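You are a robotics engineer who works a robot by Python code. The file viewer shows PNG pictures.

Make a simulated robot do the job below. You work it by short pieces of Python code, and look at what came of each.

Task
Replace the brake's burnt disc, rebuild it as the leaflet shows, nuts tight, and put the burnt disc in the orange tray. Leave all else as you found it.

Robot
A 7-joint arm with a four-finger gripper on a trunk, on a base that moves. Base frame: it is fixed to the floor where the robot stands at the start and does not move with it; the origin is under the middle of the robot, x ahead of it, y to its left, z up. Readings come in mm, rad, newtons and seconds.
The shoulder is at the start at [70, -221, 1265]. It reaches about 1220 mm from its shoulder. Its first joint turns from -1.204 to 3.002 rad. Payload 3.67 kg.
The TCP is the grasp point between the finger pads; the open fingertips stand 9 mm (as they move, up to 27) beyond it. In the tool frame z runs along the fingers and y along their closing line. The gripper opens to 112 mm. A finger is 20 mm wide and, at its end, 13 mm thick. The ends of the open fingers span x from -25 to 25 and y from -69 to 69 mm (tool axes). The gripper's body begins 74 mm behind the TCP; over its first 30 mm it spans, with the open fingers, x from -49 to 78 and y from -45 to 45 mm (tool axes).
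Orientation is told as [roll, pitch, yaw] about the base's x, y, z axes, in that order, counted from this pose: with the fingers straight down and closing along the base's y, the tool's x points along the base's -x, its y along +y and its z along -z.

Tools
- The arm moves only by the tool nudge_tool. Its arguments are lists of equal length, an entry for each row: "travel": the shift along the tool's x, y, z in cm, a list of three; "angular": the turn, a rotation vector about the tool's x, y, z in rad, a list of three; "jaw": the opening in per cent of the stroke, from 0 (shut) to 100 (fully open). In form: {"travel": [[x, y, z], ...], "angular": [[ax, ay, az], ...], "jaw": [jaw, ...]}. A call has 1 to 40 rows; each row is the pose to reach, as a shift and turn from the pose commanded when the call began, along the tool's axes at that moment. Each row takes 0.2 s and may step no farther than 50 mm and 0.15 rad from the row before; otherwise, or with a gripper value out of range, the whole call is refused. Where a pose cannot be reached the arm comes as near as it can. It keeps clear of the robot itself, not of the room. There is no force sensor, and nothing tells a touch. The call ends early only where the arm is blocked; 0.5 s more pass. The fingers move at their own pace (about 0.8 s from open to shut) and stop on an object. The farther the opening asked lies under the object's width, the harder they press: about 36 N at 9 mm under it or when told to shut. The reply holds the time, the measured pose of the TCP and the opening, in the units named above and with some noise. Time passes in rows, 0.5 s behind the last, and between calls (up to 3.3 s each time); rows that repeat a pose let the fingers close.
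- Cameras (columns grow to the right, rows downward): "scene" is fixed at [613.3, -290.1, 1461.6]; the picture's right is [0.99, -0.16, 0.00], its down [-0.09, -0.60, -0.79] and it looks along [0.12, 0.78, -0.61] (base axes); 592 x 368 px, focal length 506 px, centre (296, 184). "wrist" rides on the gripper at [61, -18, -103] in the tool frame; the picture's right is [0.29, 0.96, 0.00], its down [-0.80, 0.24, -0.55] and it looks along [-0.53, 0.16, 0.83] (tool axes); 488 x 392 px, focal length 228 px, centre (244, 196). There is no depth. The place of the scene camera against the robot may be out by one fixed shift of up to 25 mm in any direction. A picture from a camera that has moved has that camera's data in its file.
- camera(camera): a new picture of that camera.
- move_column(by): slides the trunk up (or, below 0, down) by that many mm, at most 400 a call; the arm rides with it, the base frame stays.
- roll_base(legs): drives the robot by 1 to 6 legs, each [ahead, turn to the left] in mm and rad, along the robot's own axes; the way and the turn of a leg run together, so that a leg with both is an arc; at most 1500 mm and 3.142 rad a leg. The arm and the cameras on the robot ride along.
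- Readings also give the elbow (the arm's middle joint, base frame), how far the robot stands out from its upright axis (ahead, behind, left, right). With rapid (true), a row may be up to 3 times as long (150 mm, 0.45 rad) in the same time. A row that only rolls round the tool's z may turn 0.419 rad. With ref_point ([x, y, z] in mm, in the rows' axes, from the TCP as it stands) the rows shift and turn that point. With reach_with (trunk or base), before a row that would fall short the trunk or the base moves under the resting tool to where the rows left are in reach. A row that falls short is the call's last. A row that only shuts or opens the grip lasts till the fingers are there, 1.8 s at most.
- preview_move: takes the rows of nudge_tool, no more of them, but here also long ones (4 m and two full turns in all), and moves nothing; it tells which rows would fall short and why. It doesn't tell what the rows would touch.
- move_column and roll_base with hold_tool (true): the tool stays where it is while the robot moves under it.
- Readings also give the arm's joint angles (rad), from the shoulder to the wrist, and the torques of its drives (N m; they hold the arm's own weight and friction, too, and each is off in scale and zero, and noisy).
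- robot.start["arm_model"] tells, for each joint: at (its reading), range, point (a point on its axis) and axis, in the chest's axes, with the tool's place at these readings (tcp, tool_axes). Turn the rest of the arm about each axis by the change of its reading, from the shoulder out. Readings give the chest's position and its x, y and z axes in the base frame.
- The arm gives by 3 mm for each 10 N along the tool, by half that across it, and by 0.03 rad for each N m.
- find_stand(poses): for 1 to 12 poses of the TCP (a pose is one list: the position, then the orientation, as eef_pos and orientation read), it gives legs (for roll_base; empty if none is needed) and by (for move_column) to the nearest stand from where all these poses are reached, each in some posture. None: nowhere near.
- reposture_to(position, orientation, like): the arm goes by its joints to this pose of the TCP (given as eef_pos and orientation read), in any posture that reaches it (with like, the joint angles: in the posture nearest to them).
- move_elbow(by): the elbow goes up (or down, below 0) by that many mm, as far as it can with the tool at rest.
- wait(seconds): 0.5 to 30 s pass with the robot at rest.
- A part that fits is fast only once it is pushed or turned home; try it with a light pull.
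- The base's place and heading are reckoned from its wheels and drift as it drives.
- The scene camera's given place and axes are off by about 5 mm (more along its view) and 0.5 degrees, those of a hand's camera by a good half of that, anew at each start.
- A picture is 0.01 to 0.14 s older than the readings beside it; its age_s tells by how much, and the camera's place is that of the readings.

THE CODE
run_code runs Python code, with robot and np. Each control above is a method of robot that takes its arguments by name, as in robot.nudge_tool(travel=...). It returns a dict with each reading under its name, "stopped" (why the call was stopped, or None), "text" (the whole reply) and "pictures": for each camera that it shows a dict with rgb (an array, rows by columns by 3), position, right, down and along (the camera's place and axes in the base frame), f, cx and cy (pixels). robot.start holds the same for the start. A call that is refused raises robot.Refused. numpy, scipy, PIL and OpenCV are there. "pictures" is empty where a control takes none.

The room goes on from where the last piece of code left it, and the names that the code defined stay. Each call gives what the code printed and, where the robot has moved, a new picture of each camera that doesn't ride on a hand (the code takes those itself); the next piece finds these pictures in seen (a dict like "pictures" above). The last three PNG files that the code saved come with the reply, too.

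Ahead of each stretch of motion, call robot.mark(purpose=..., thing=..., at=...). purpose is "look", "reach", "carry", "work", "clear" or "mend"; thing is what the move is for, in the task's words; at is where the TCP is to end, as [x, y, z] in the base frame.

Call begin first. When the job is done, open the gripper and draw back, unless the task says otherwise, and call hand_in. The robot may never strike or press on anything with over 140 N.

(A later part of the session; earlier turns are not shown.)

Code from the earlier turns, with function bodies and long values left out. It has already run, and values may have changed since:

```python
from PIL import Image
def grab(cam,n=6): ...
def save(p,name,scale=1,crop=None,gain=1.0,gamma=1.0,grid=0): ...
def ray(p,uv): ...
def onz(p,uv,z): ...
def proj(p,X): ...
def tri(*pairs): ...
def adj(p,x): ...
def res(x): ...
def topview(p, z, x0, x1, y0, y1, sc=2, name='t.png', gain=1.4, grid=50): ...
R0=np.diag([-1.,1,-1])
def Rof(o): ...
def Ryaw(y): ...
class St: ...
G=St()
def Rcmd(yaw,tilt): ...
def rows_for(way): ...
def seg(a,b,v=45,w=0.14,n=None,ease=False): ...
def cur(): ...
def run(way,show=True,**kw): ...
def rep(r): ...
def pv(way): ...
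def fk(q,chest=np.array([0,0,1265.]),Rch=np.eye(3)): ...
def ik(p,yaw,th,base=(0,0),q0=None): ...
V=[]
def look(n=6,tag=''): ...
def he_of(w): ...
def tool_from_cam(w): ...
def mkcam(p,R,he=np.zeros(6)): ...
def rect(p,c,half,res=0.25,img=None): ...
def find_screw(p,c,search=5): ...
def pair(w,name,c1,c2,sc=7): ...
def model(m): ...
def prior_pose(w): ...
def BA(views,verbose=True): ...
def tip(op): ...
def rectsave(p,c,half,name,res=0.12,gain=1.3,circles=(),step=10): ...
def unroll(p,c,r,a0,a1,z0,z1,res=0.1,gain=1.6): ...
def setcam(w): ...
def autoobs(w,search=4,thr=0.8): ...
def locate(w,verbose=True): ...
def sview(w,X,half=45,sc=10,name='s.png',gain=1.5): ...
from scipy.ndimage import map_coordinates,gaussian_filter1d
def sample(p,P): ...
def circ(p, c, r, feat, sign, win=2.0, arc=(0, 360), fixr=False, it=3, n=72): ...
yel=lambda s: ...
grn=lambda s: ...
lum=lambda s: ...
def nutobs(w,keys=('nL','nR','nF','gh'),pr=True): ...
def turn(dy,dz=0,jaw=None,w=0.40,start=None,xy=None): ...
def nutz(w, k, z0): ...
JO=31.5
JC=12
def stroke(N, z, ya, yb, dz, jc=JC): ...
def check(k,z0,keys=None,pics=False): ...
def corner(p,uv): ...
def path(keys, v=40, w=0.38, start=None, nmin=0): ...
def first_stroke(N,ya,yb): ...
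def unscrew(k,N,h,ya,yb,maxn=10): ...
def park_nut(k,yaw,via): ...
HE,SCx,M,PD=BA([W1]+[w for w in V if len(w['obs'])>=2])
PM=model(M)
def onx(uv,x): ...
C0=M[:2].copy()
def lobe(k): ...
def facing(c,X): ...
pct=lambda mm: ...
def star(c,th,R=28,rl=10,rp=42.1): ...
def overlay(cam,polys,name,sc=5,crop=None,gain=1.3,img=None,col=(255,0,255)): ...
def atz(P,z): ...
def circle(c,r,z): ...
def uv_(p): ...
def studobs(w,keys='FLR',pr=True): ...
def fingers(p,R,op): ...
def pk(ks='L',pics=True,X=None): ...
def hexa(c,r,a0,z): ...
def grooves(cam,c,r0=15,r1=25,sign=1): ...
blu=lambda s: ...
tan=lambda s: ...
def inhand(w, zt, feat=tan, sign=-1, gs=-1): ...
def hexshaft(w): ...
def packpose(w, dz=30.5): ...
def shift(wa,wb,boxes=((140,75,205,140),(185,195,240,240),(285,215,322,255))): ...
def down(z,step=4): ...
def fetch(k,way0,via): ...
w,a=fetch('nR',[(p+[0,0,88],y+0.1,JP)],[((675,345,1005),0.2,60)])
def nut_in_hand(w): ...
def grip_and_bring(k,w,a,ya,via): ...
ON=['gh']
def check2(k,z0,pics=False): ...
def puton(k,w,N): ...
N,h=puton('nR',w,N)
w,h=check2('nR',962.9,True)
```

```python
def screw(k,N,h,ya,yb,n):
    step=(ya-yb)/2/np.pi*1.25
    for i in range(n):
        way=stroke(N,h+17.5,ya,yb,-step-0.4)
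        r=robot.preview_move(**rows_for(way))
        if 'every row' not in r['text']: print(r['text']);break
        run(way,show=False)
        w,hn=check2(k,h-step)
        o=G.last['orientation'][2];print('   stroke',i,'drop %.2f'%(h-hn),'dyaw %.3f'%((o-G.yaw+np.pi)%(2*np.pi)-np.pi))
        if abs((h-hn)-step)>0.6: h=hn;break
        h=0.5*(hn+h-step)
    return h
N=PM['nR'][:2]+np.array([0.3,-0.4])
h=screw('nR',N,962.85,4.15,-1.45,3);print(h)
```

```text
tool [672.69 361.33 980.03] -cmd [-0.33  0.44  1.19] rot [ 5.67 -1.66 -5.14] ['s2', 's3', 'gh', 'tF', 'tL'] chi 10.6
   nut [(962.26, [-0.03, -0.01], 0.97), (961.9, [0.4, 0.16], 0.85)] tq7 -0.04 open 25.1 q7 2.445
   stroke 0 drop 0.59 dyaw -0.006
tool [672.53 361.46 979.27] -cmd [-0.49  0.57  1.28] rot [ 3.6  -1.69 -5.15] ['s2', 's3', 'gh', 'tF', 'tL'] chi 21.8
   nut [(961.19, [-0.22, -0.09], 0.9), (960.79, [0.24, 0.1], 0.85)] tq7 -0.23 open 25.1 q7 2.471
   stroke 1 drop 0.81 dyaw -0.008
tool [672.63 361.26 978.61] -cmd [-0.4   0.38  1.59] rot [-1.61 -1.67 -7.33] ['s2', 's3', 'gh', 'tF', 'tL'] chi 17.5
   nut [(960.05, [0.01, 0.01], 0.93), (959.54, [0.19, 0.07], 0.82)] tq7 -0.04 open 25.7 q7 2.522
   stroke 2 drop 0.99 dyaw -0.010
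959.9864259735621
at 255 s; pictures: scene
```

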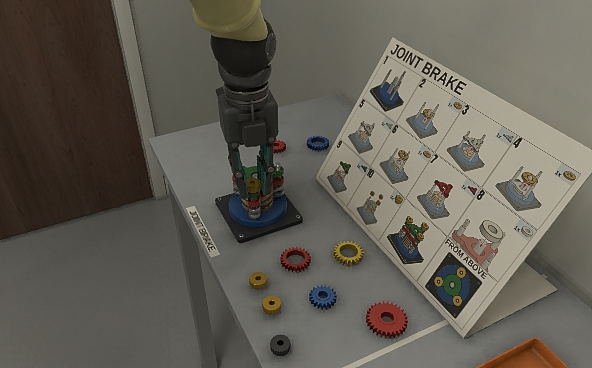

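```python
def knurl(w,zt=None):
    c=mkcam(np.zeros(3),R0,HE);c['rgb']=w['rgb']
    b=circ(c,(0,0,-18.0),13.6,yel,-1,win=2);cc=b[0];r=b[1]
    aa=np.radians(np.r_[np.arange(-50,50,0.5)]);rr=np.arange(r-0.6,r+0.7,0.15)
    P=np.stack([cc[0]+np.outer(np.cos(aa),rr),cc[1]+np.outer(np.sin(aa),rr),np.full((len(aa),len(rr)),cc[2])],-1)
    s,_=sample(c,P);g=yel(s).mean(1);g=g-gaussian_filter1d(g,20,mode='nearest');g*=np.hanning(len(g))
    best=max(range(18,34),key=lambda n:abs((g*np.exp(1j*n*aa)).sum()));z=(g*np.exp(1j*24*aa)).sum()
    return best,round(float(np.degrees(np.angle(z))/24),2),round(float(abs(z)),0)
def state(k):
    w=look();r=G.last;dy=(r['orientation'][2]-G.yaw+np.pi)%(2*np.pi)-np.pi
    print('yaw %.2f'%G.yaw,'dyaw %.3f'%dy,'tq7',r['joint torques'][6],'open',r['opening'],'knurl',knurl(w));return dy,r['joint torques'][6]
run(stroke(N,959.5+17.5,2.7,0.2,-0.8),show=False);dy,t=state('nR')
for i in range(6):
    if dy>0.012 and abs(t)>0.35: break
    run([(G.p,G.yaw-0.2,JC)],show=False);dy,t=state('nR')
w,h=check2('nR',959,True)
```

```text
yaw 0.20 dyaw 0.004 tq7 -0.03 open 24.9 knurl (24, -5.97, 191.0)
yaw 0.00 dyaw -0.003 tq7 -0.24 open 24.9 knurl (24, -5.67, 220.0)
yaw -0.20 dyaw -0.003 tq7 -0.11 open 24.9 knurl (24, -5.97, 204.0)
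yaw -0.40 dyaw -0.003 tq7 -0.21 open 24.9 knurl (24, -6.04, 151.0)
yaw -0.60 dyaw -0.002 tq7 0.0 open 24.9 knurl (25, -5.94, 112.0)
yaw -0.80 dyaw -0.003 tq7 -0.03 open 24.9 knurl (24, -6.19, 91.0)
yaw -1.00 dyaw -0.001 tq7 -0.22 open 24.9 knurl (25, -6.12, 94.0)
tool [672.59 361.65 976.83] -cmd [-0.44  0.76  0.63] rot [ 0.14 -3.32  0.3 ] ['s1', 's3', 'gh', 'tF', 'tL'] chi 26.5
   nut [(956.48, [0.13, 0.15], 1.0), (958.25, [0.34, 0.37], 0.78)] tq7 -0.22 open 24.9 q7 2.222
at 264 s; pictures: scene, w.png, s.png
```

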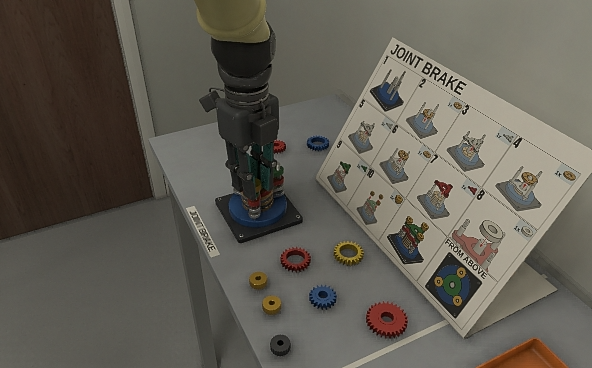

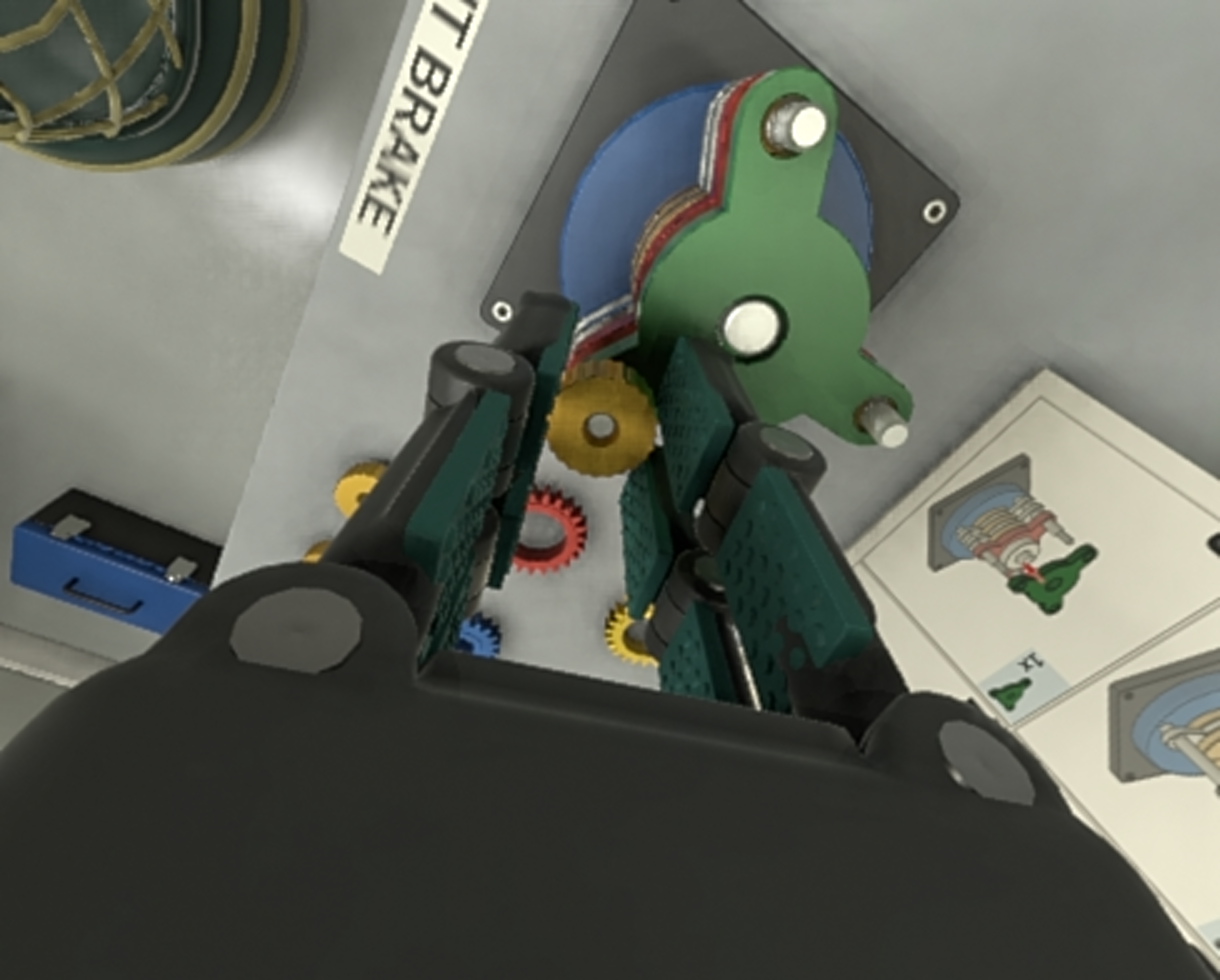

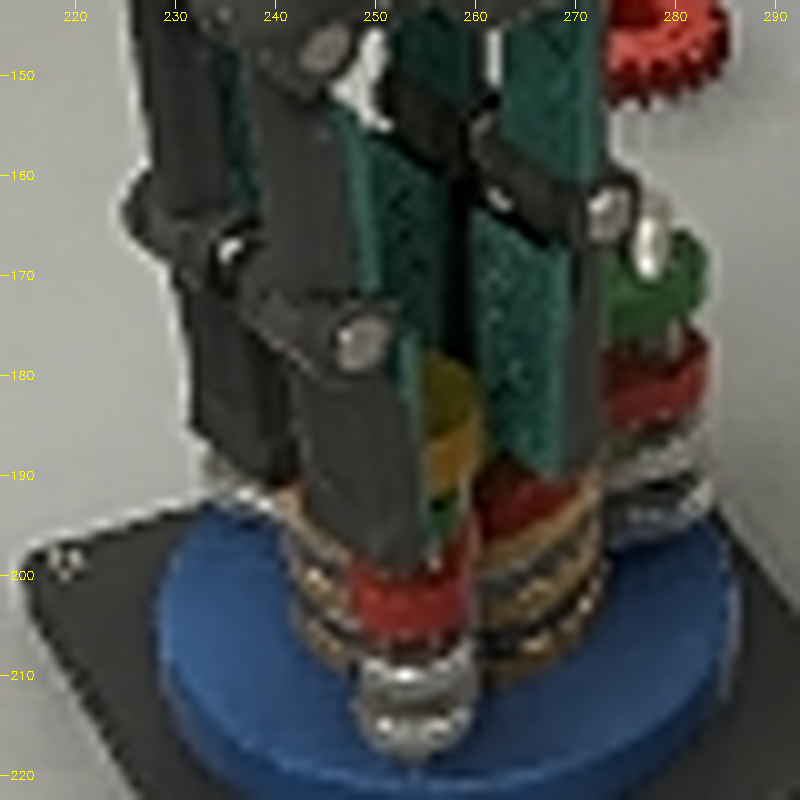

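```python
def capz(w):
    w2=dict(w);w2['obs']={k:v for k,v in w['obs'].items() if k!='gh'};locate(w2,False);c=w2['cam'];out={}
    for k,X,r in (('c',C0,8.5),('L',lobe('L'),5.4),('F',lobe('F'),5.4)):
        a=circ(c,(*X,943.2),r,grn,1,win=1.5)
        if a: out[k]=(np.round(a[0][:2]-X,2).tolist(),round(float(a[1]),2),round(a[2],2))
    return out,c
for i in (-12,-11,-10,-9,-1):
    if 'obs' in V[i]: print(i,round(V[i]['cmd'][1],2),capz(V[i])[0],nutz(V[i],'nR',960)[-1])
a=[save({'rgb':x},'a.png',14,(262,155,292,200),gain=1.8) for x in (V[-12]['scene'],V[-9]['scene'],V[-1]['scene'])]
Image.fromarray(np.hstack(a)).save('a.png')
a=[rectsave(x['cam'],(*PM['nR'][:2],958.9),18,None,res=0.07,circles=[(*PM['nR'][:2],4.2),(*PM['nR'][:2],13.6)],step=5,gain=1.8) for x in (V[3],V[-9],V[-1])]
Image.fromarray(np.hstack(a)).save('b.png')
```

```text
-12 -1.28 {'c': ([-0.03, -0.11], 8.57, 0.83), 'L': ([-0.1, 0.1], 5.59, 0.83), 'F': ([0.12, -0.14], 5.53, 0.72)} (np.float64(963.02), array([0.34, 0.21]), np.float64(13.69), 0.79)
-11 -1.45 {'c': ([-0.01, -0.15], 8.7, 0.83), 'L': ([-0.19, -0.03], 5.56, 1.0), 'F': ([0.05, -0.09], 5.57, 0.72)} (np.float64(961.91), array([0.41, 0.16]), np.float64(13.63), 0.85)
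-10 -1.45 {'c': ([-0.04, 0.12], 8.65, 0.93), 'L': ([-0.15, -0.0], 5.56, 1.0), 'F': ([0.11, -0.14], 5.61, 0.74)} (np.float64(960.81), array([0.24, 0.1 ]), np.float64(13.52), 0.85)
-9 -1.45 {'c': ([-0.05, -0.06], 8.61, 0.89), 'L': ([-0.11, 0.01], 5.6, 1.0), 'F': ([0.16, -0.22], 5.65, 0.74)} (np.float64(959.56), array([0.21, 0.08]), np.float64(13.41), 0.82)
-1 -1.0 {'c': ([0.21, -0.29], 8.48, 0.79), 'L': ([0.23, -0.11], 5.59, 0.75), 'F': ([1.11, -0.05], 5.63, 0.74)} (np.float64(958.27), array([0.33, 0.36]), np.float64(13.25), 0.75)
at 264 s; pictures: a.png, b.png
```

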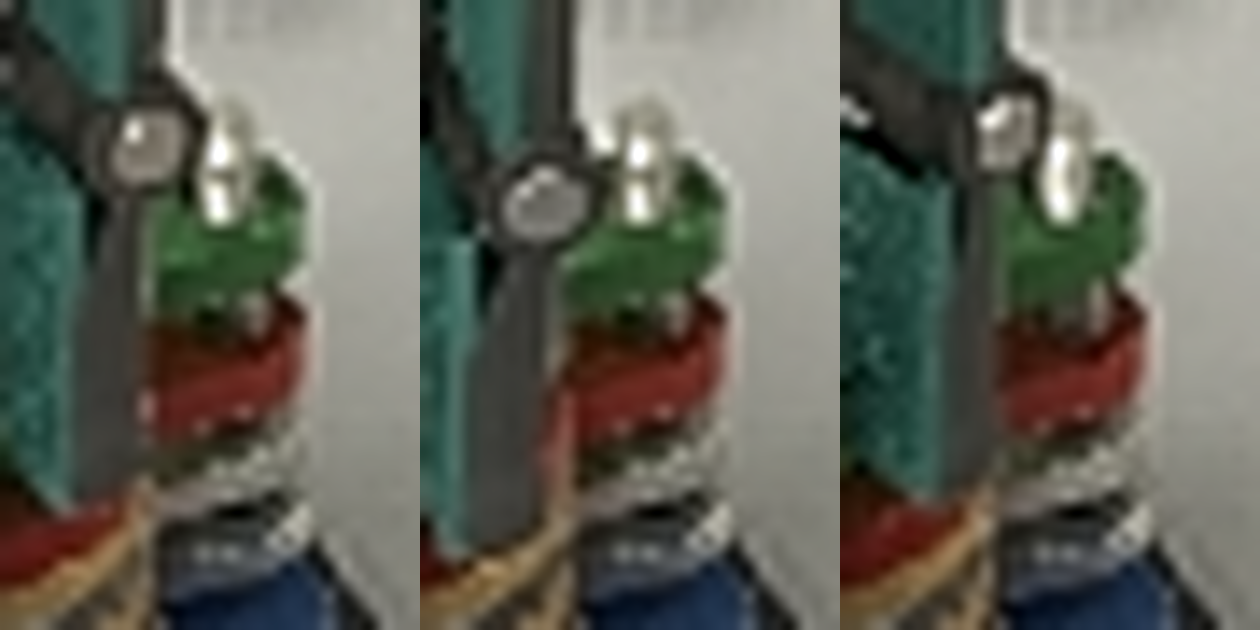

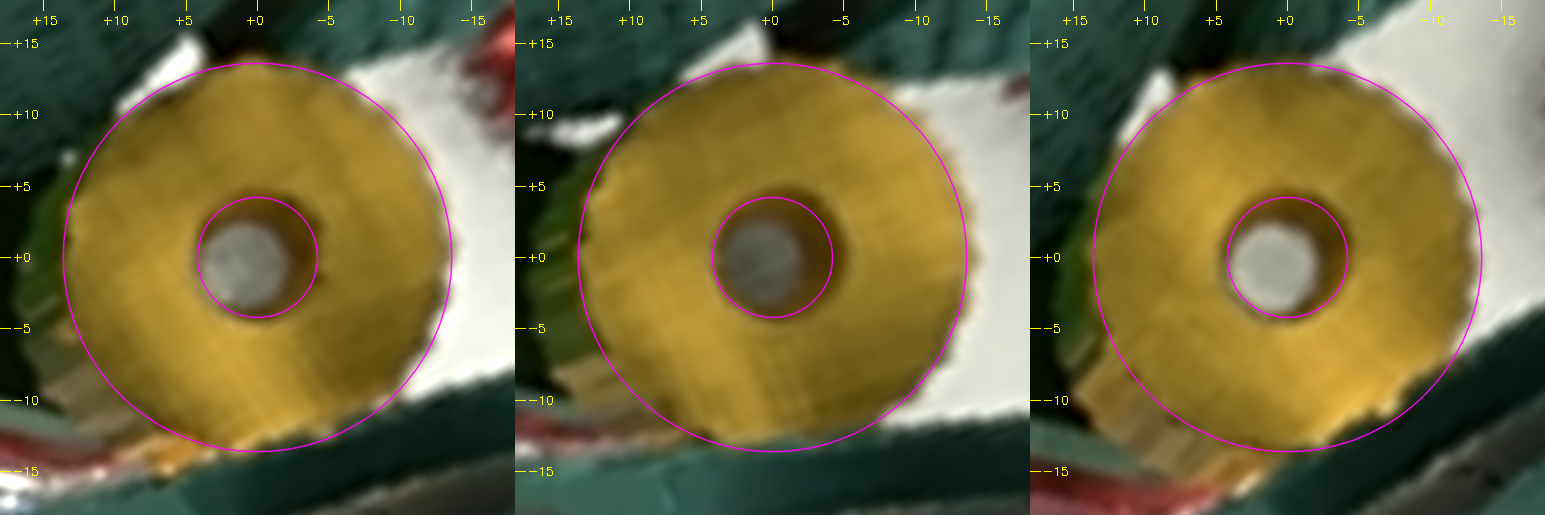

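```python
robot.mark(purpose='mend',thing='nut: back off until the cap lies level',at=[*N,977])
run(turn(2.2,0.5),show=False);state('nR')
ANG={'nR':26.1-2.2}
w=V[-1];autoobs(w);studobs(w,'FL',False);locate(w)
save(w,'w.png',2.5,gain=1.3)
robot.mark(purpose='clear',thing='nut',at=[*N,1000])
p=G.p.copy();y=G.yaw
run([(p,y,JO),(p+[0,0,8],y,JO+2),(p+[0,0,28],y,37)],show=False)
w=look();autoobs(w);studobs(w,'FL',False);locate(w);print(capz(w)[0],nutz(w,'nR',959.2))
save(w,'w2.png',2.5,gain=1.3)
a=[save({'rgb':x},'a.png',14,(222,150,292,200),gain=1.8) for x in (V[19]['scene'],V[-1]['scene'])]
Image.fromarray(np.hstack(a)).save('a.png')
```

```text
yaw 1.20 dyaw -0.010 tq7 0.07 open 24.9 knurl (24, -5.64, 146.0)
tool [672.67 361.54 977.37] -cmd [-0.35  0.65  0.67] rot [ 1.08 -5.06 -9.81] ['s1', 's2'] chi 2.7
tool [ 672.72  360.07 1004.73] -cmd [-0.3  -0.81  0.03] rot [ 1.43 -4.39 -0.62] ['s1'] chi 0.2
{'c': ([0.18, 0.29], 8.51, 1.0), 'L': ([1.5, 0.12], 6.29, 0.36), 'F': ([3.16, -0.33], 8.5, 0.35)} [(np.float64(959.95), array([ 0.13, -0.02]), np.float64(4.26), 1.0), (np.float64(960.39), array([ 0.12, -0.02]), np.float64(13.76), 0.96)]
at 267 s; pictures: scene, w.png, w2.png, a.png
```

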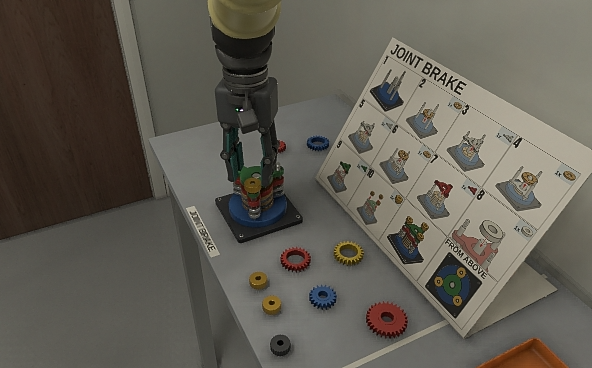

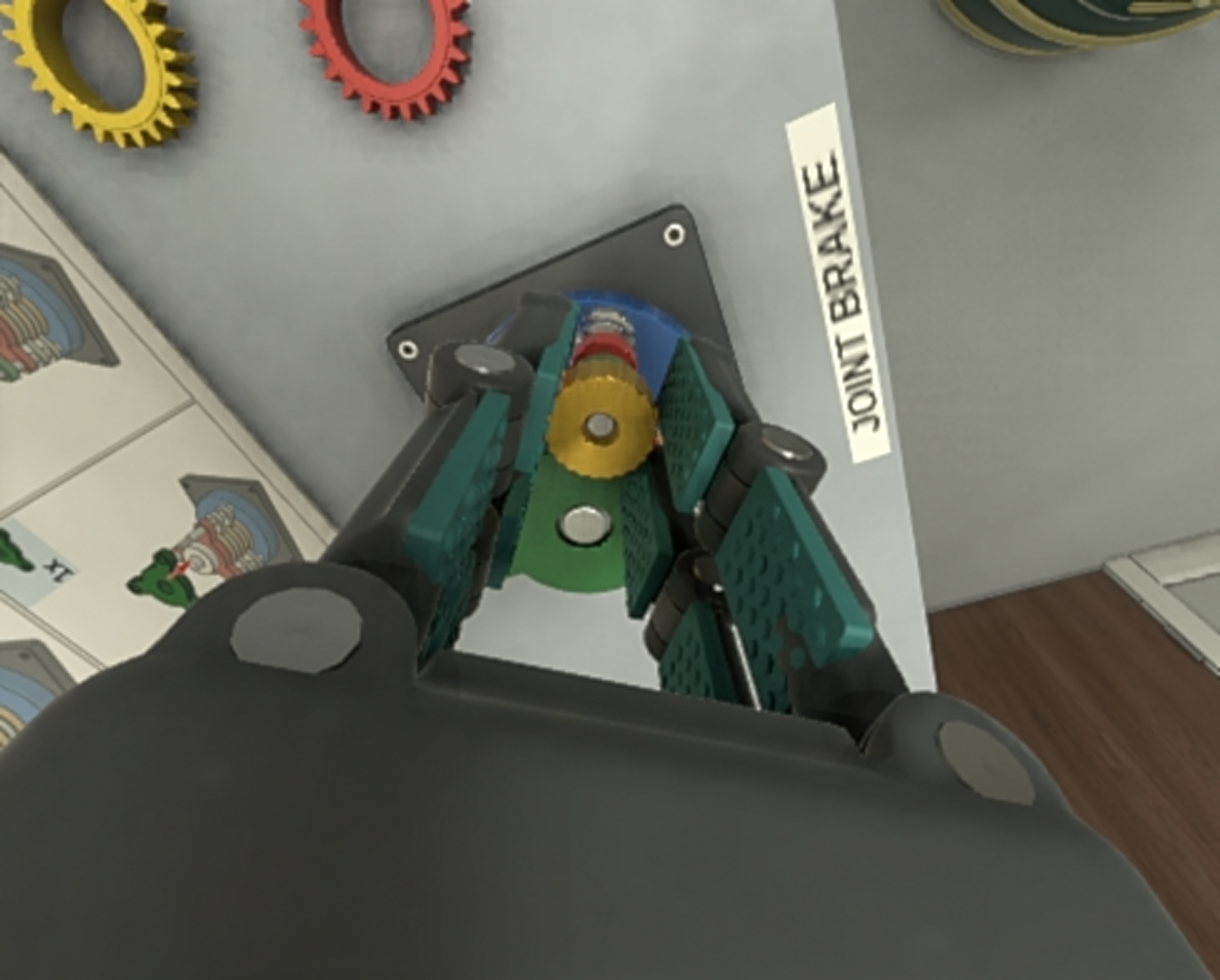

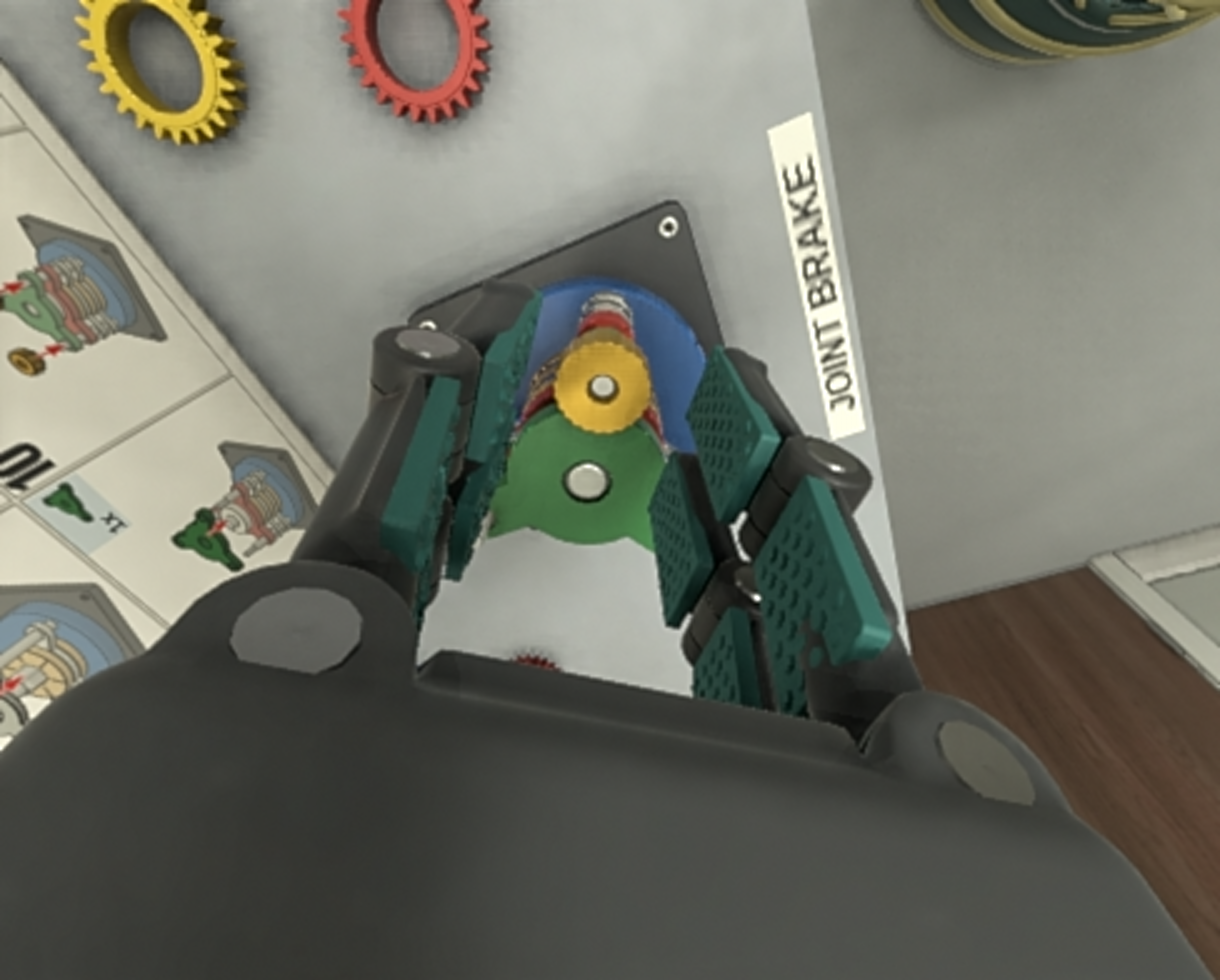

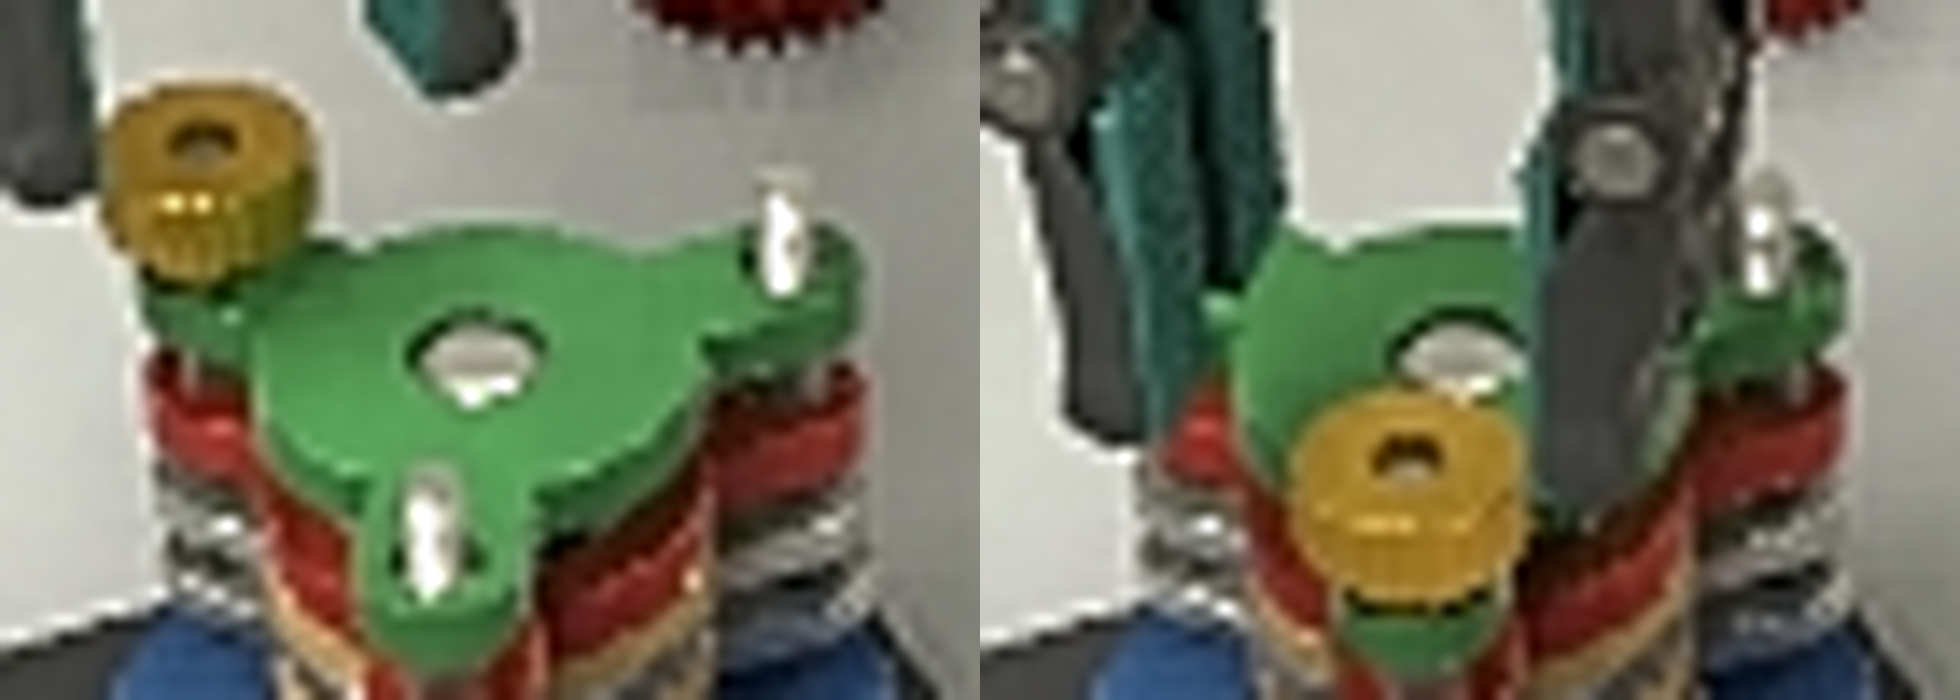

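```python
ON=['gh','nR'];PM['nR'][2]=959.2
p=G.p.copy()
w,a=fetch('nF',[(p+[0,-4,4],1.25,37)],[((666,262,1003),1.65,38)])
w,N=grip_and_bring('nF',w,a,4.35,[((676,265,1005),2.7,JC)])
```

```text
t269.2 pos [665.7, 228.9, 915.7] err [ 1.26 -1.54 -2.3 ] rp [-0.001, 0.003] yaw 1.870 dyaw -0.003 open 41.9 
    q [2.107, 0.634, 0.574, 1.983, -1.365, -0.831, -0.166] tq [42.89, -7.5, 11.9, -2.36, -0.22, -0.18, 0.0]
tool [663.95 229.31 917.22] -cmd [-0.48 -1.12 -0.78] rot [-2.6  -0.76 -2.02] ['s2'] chi 3.1
(array([664.74, 230.78, 875.  ]), np.float64(13.53090165151091), 0.9305555555555556) [675.6, -129.6, 1456.6]
tool [664.71 231.36 892.4 ] -cmd [-0.28 -0.1   0.2 ] rot [-3.12 -0.78 -2.73] [] chi 0.0
in hand [([-0.39, 0.11], 4.56, 0.97), ([-0.55, 0.16], 13.72, 0.86)] 26.2
t273.5 pos [721.4, 412.7, 994.3] err [-1.33 -1.68 -0.7 ] rp [-0.002, 0.003] yaw 4.350 dyaw -0.004 open 26.2 
    q [1.887, 0.497, 0.995, 1.559, -1.264, -1.166, -2.779] tq [52.63, -1.23, 15.02, -4.2, -0.28, -0.14, -0.07]
tool [720.68 413.79 994.9 ] -cmd [-2.04 -0.59 -0.1 ] rot [ 4.51  1.16 -3.04] ['s0', 's3', 'tL'] chi 4.8
in hand [([-0.52, 0.14], 4.55, 1.0), ([-0.45, 0.27], 13.6, 0.93)] tool-stud [-1.74 -1.09]
at 274 s; pictures: scene, w.png
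```

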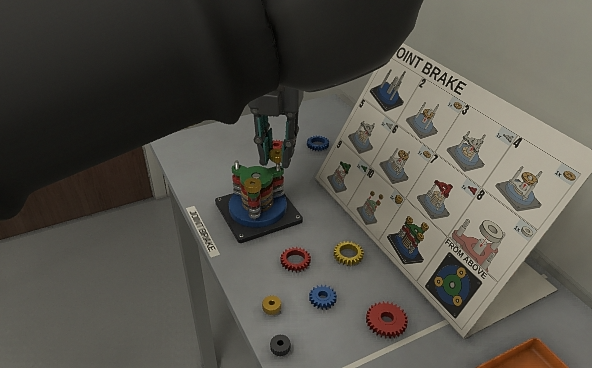

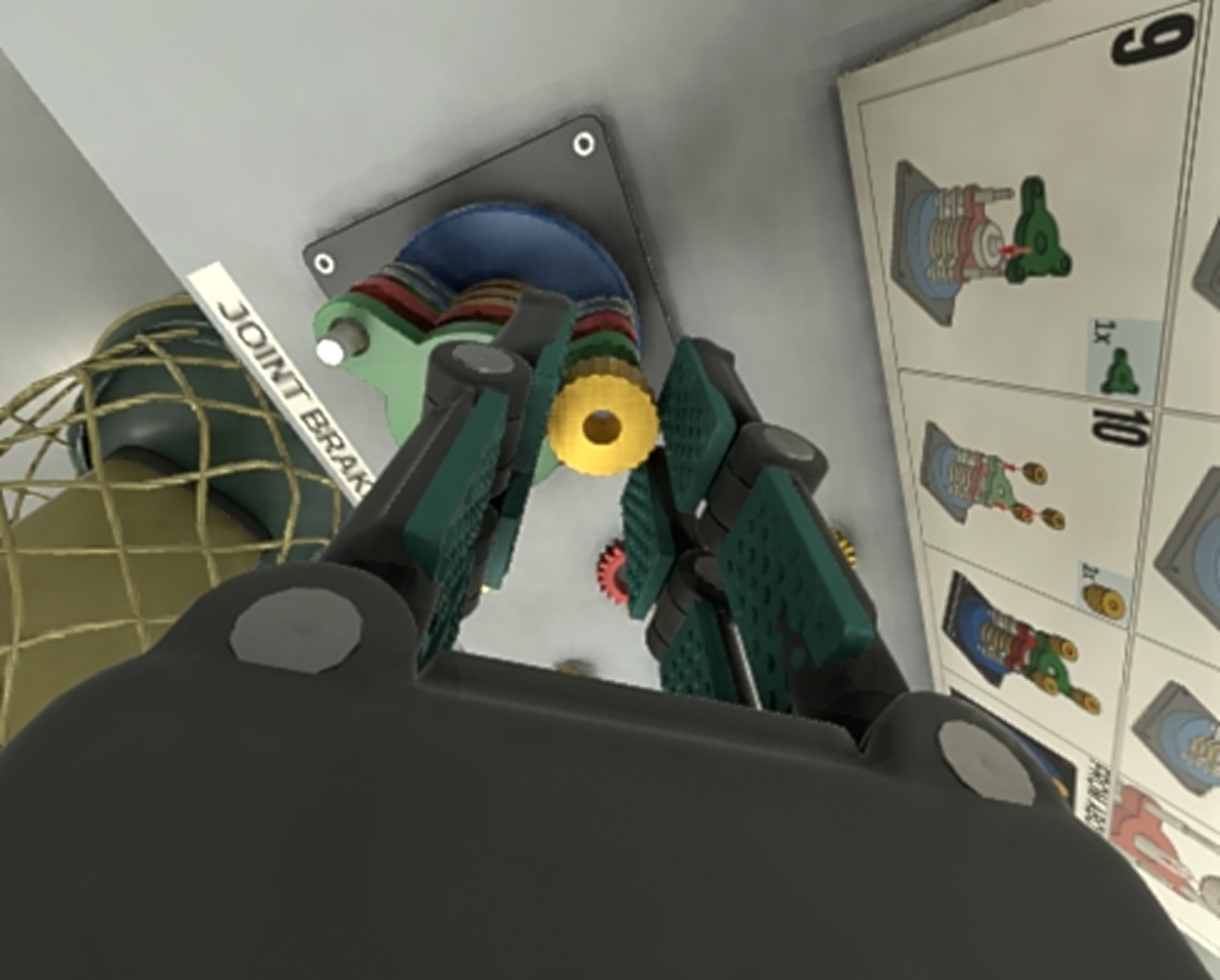

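```python
def nut_off(w,k):
    o=np.array(nut_in_hand(w)[0][0]);y=G.yaw;Rz=np.array([[np.cos(y),-np.sin(y)],[np.sin(y),np.cos(y)]])
    return w['tool'][0][:2]+Rz@o*0.7-PM[k][:2]
def look2(k):
    w=look();autoobs(w);nutobs(w,[a for a in ON if a not in(k,'gh')],False);studobs(w,[s for s in 'FLR' if 'n'+s not in ON and 'n'+s!=k],False);locate(w);return w
def puton(k,w,N):
    y=G.yaw;e=nut_off(w,k)
    if np.linalg.norm(e)>0.8:
        N=N-0.7*e;run([((*N,993.5),y,JC),((*N,992.3),y,JC)],show=False);w=look2(k);e=nut_off(w,k);print('off',e)
        if np.linalg.norm(e)>1.3: return N,None
    N=N-0.8*e
    run([((*N,z),y,JC) for z in (991,989,986.5,984,981.5,980.4)])
    w,h=check2(k,964,True);return N,h
ON=['nR']
N,h=puton('nF',w,N)
```

```text
tool [722.83 415.05 992.69] -cmd [-0.96  0.12  0.39] rot [ 4.31  0.94 -4.85] ['s0', 's3', 'tL'] chi 5.0
off [0.62 0.45]
t275.7 pos [722.2, 414.7, 980.9] err [-1.1   0.13  0.5 ] rp [-0.002, -0.001] yaw 4.350 dyaw -0.005 open 26.2 
    q [1.873, 0.49, 0.984, 1.55, -1.267, -1.152, -2.779] tq [52.57, -0.98, 15.61, -5.74, -0.87, 0.82, 0.06]
tool [722.07 414.4  981.99] -cmd [-1.23 -0.18  1.59] rot [ 0.37  1.74 -4.45] ['s0', 's3', 'tL'] chi 5.0
   nut [(964.4, [-0.17, 0.02], 1.0), (964.71, [-0.09, 0.01], 0.88)] tq7 0.06 open 26.2 q7 -2.779
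at 276 s; pictures: scene, w.png, s.png
```

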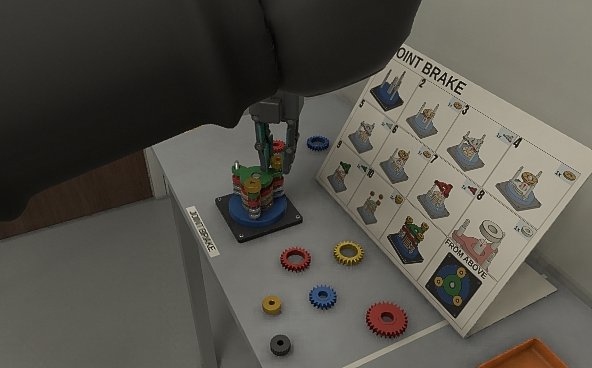

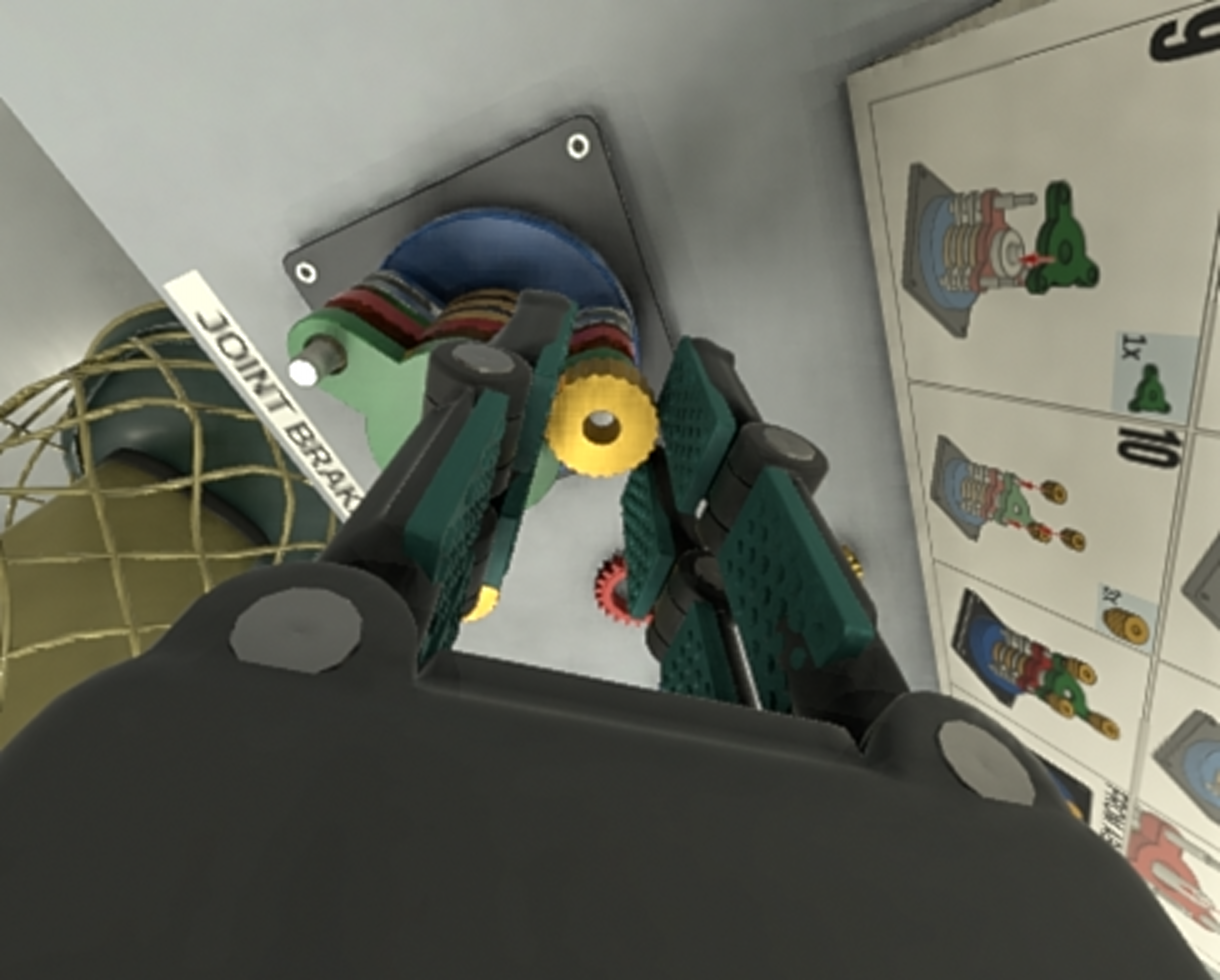

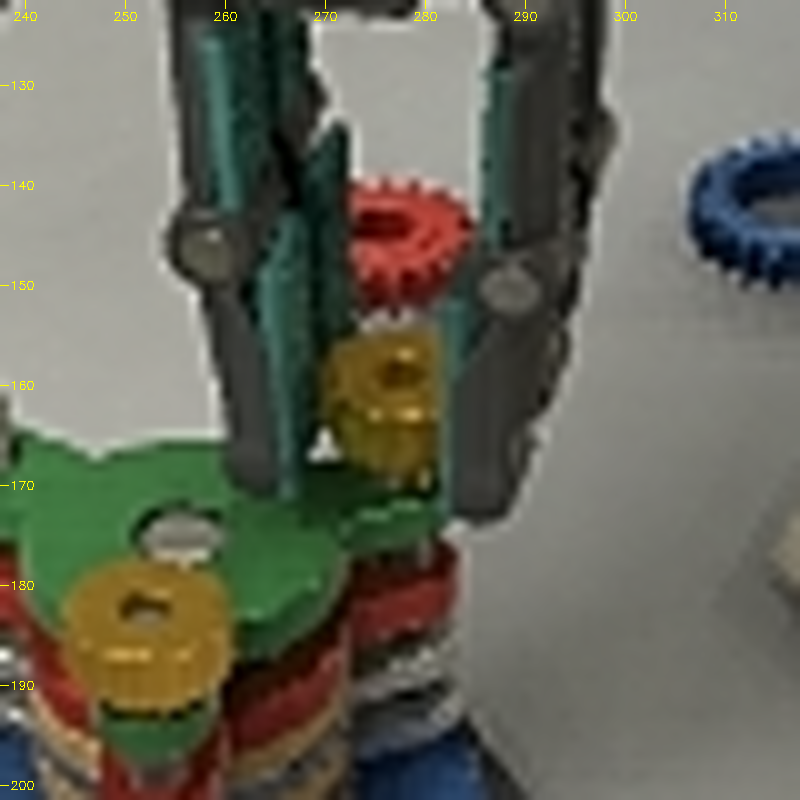

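```python
robot.mark(purpose='work',thing='second nut: screw on',at=[*N,977])
def check2(k,z0,pics=False):
    w=look2(k);h=nutz(w,k,z0)
    print('   nut',[(float(a[0]),a[1].tolist(),float(a[3])) for a in h],'tq7',G.last['joint torques'][6],'open',G.last['opening'],'q7',G.last['joint angles'][6])
    if pics: save(w,'w.png',2.5,gain=1.3);sview(w,PM[k],half=40)
    return w,float(h[-1][0])-0.2
N=PM['nF'][:2]+np.array([0.4,-0.4])
way=turn(-5.95,-1.2,xy=N);pv(way);run(way)
w,h=check2('nF',963.0);print(h)
if h<963.6:
    h=screw('nF',N,min(h,963.0),4.25,-1.7,3);print(h)
save(V[-1],'w.png',2.5,gain=1.3);print(capz(V[-1])[0])
```

```text
every row is in reach
t279.3 pos [722.1, 414.2, 980.6] err [-0.73 -0.28  1.4 ] rp [0.001, 0.0] yaw -1.600 dyaw -0.003 open 26.2 
    q [2.229, -0.099, 0.11, 1.55, -0.045, -0.674, 2.438] tq [50.56, 5.64, -3.44, -9.89, -0.37, -0.08, -0.09]
tool [722.1  414.37 980.64] -cmd [-0.73 -0.11  1.44] rot [-0.24 -1.95 -3.76] ['s0', 's3', 'tL'] chi 4.0
   nut [(963.35, [-0.3, -0.07], 1.0), (963.05, [-0.08, -0.02], 0.9)] tq7 -0.09 open 26.2 q7 2.438
962.8499999999999
tool [722.31 415.05 979.21] -cmd [-0.52  0.57  0.44] rot [ 0.87 -0.4  -3.58] ['s0', 's3', 'tL'] chi 3.7
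   nut [(962.34, [-0.24, -0.03], 0.96), (962.19, [0.05, 0.01], 0.85)] tq7 0.03 open 25.1 q7 2.531
   stroke 0 drop 0.86 dyaw -0.004
tool [722.1  414.55 978.88] -cmd [-0.72  0.07  1.14] rot [ 1.35 -1.84 -6.22] ['s0', 's3', 'tL'] chi 2.9
   nut [(961.45, [-0.33, -0.04], 0.9), (961.11, [-0.09, -0.01], 0.85)] tq7 -0.26 open 25.6 q7 2.564
   stroke 1 drop 0.92 dyaw -0.007
tool [722.29 414.48 977.81] -cmd [-0.54 -0.    1.11] rot [-1.43  1.46 -6.03] ['s0', 's3', 'tL'] chi 7.1
   nut [(959.98, [-0.19, -0.02], 0.92), (959.82, [0.09, 0.01], 0.82)] tq7 -0.25 open 26.0 q7 2.581
   stroke 2 drop 1.16 dyaw -0.007
959.6067494719098
{'c': ([-0.86, 0.05], 7.88, 0.28), 'L': ([-0.35, -0.41], 5.59, 0.69), 'F': ([1.0, -1.39], 5.64, 0.29)}
at 304 s; pictures: scene, w.png
```

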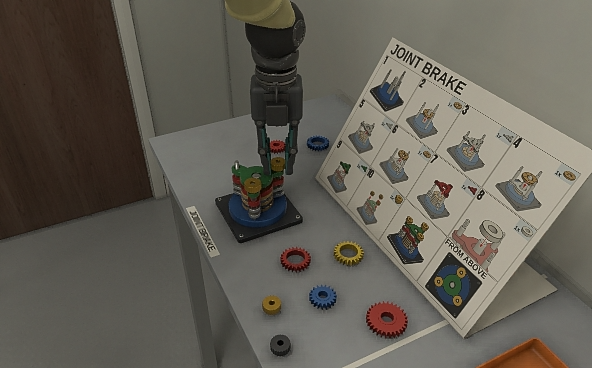

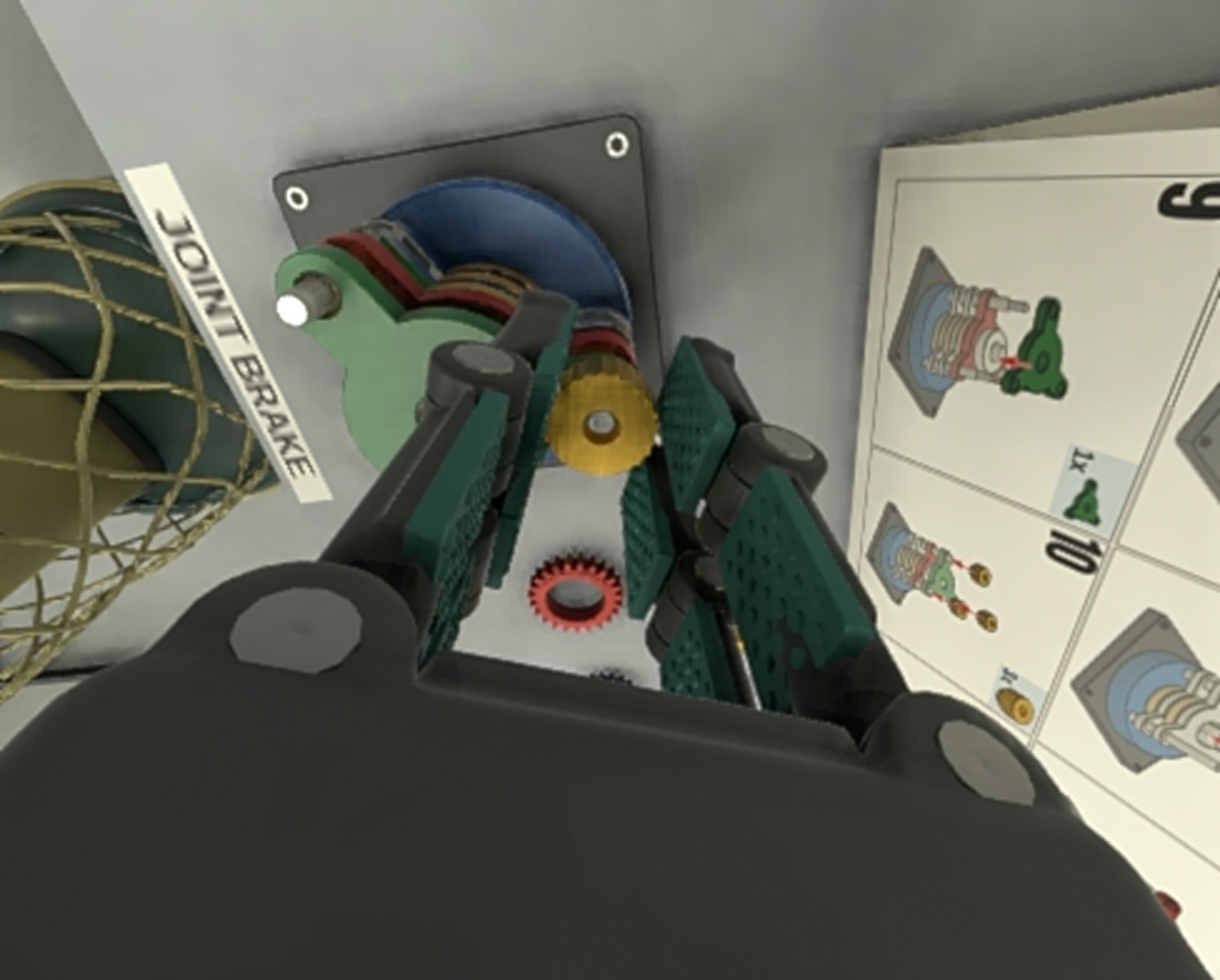

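```python
ANG['nF']=23.8;PM['nF'][2]=959.4
robot.mark(purpose='clear',thing='second nut',at=[*N,1005])
p=G.p.copy();y=G.yaw
run([(p,y,JO),(p+[0,0,8],y,JO+2),(p+[0,0,26],y,37)],show=False)
ON=['nR','nF']
w,a=fetch('nL',[(p+[-1,-6,36],y+0.2,37)],[((690,240,1005),0.9,38)])
w,N=grip_and_bring('nL',w,a,4.45,[((672,225,1005),2.6,JC)])
```

```text
t308.8 pos [679.6, 178.4, 917.7] err [ 0.06 -1.79 -0.3 ] rp [-0.003, -0.001] yaw 1.870 dyaw 0.000 open 41.9 
    q [2.189, 0.661, 0.438, 2.023, -1.346, -0.754, -0.236] tq [41.32, -9.21, 10.2, -2.28, -0.24, -0.12, -0.08]
tool [679.06 178.09 917.48] -cmd [-0.48 -2.1  -0.52] rot [ 1.4  -1.26 -0.07] [] chi 0.0
(array([679.  , 179.72, 875.  ]), np.float64(13.617635310052954), 0.9444444444444444) [664.7, -160.2, 1482.5]
tool [679.82 179.92 892.35] -cmd [ 0.32 -1.41  0.15] rot [ 2.16  0.64 -0.54] [] chi 0.0
in hand [([0.45, 0.04], 4.52, 0.93), ([0.32, 0.1], 13.58, 0.76)] 25.7
t313.0 pos [652.8, 432.2, 994.1] err [ 1.34  1.57 -0.9 ] rp [0.0, -0.001] yaw 4.450 dyaw 0.000 open 25.7 
    q [1.929, 0.433, 0.965, 1.655, -1.251, -1.119, -2.751] tq [52.74, -0.12, 14.57, -3.84, -0.17, -0.12, -0.03]
tool [651.71 432.16 994.81] -cmd [ 0.25  1.53 -0.19] rot [-1.08  0.77  0.79] ['s0', 's1', 's3', 'nF'] chi 7.1
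in hand [([0.33, -0.02], 4.49, 1.0), ([0.5, 0.28], 13.56, 0.88)] tool-stud [0.55 1.03]
at 313 s; pictures: scene, w.png
```

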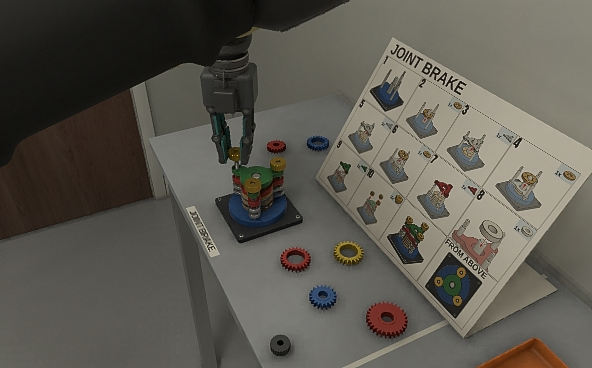

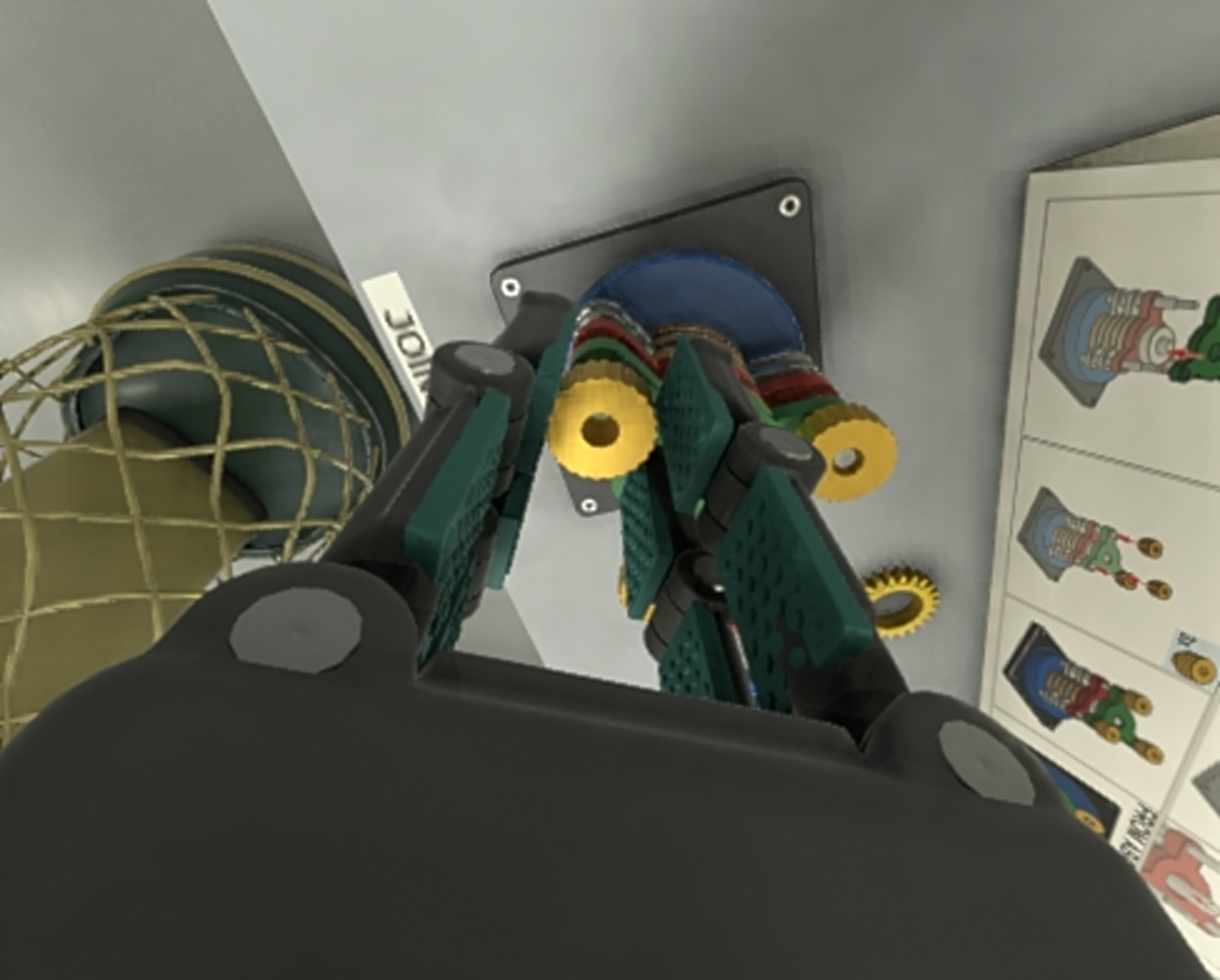

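```python
N,h=puton('nL',w,N)
if h is not None and h<965:
    robot.mark(purpose='work',thing='third nut: screw on',at=[*N,977])
    N=PM['nL'][:2]+np.array([0.4,-0.4])
    way=turn(-5.95,-1.2,xy=N);pv(way);run(way)
    w,h=check2('nL',963.0);print(h)
    if h<963.6:
        h=screw('nL',N,min(h,963.0),4.35,-1.6,3);print(h)
save(V[-1],'w.png',2.5,gain=1.3);
```

```text
tool [650.78 430.35 992.96] -cmd [-0.35  0.28  0.66] rot [-2.1   0.86 -1.48] ['s0', 's1', 's3', 'nF'] chi 3.3
off [-0.46 -1.02]
t315.2 pos [651.1, 430.6, 982.1] err [-0.39 -0.28  1.7 ] rp [0.001, -0.003] yaw 4.450 dyaw -0.003 open 25.7 
    q [1.918, 0.428, 0.953, 1.653, -1.262, -1.101, -2.744] tq [48.06, -1.11, 13.82, -3.11, 0.25, 0.13, -0.1]
tool [651.46 431.38 982.18] -cmd [-0.03  0.5   1.78] rot [-2.49 -1.86 -1.37] ['s0', 's1', 's3', 'nF'] chi 2.1
   nut [(964.19, [0.27, -0.0], 1.0), (964.7, [0.43, -0.0], 0.81)] tq7 -0.1 open 25.7 q7 -2.744
every row is in reach
t319.2 pos [651.4, 430.5, 981.5] err [-0.16 -0.23  2.3 ] rp [0.0, 0.001] yaw -1.500 dyaw -0.003 open 25.7 
    q [2.293, -0.257, 0.075, 1.656, 0.192, -0.621, 2.243] tq [44.97, 8.87, -5.16, -8.07, -0.07, -0.34, 0.0]
tool [651.32 431.31 981.09] -cmd [-0.24  0.58  1.89] rot [ 1.33 -1.6  -4.08] ['s0', 's3', 'nR'] chi 5.2
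   nut [(963.34, [0.18, 0.06], 1.0), (963.92, [0.52, 0.18], 0.76)] tq7 0.0 open 25.7 q7 2.243
963.7199999999999
at 319 s; pictures: scene, s.png, w.png
```

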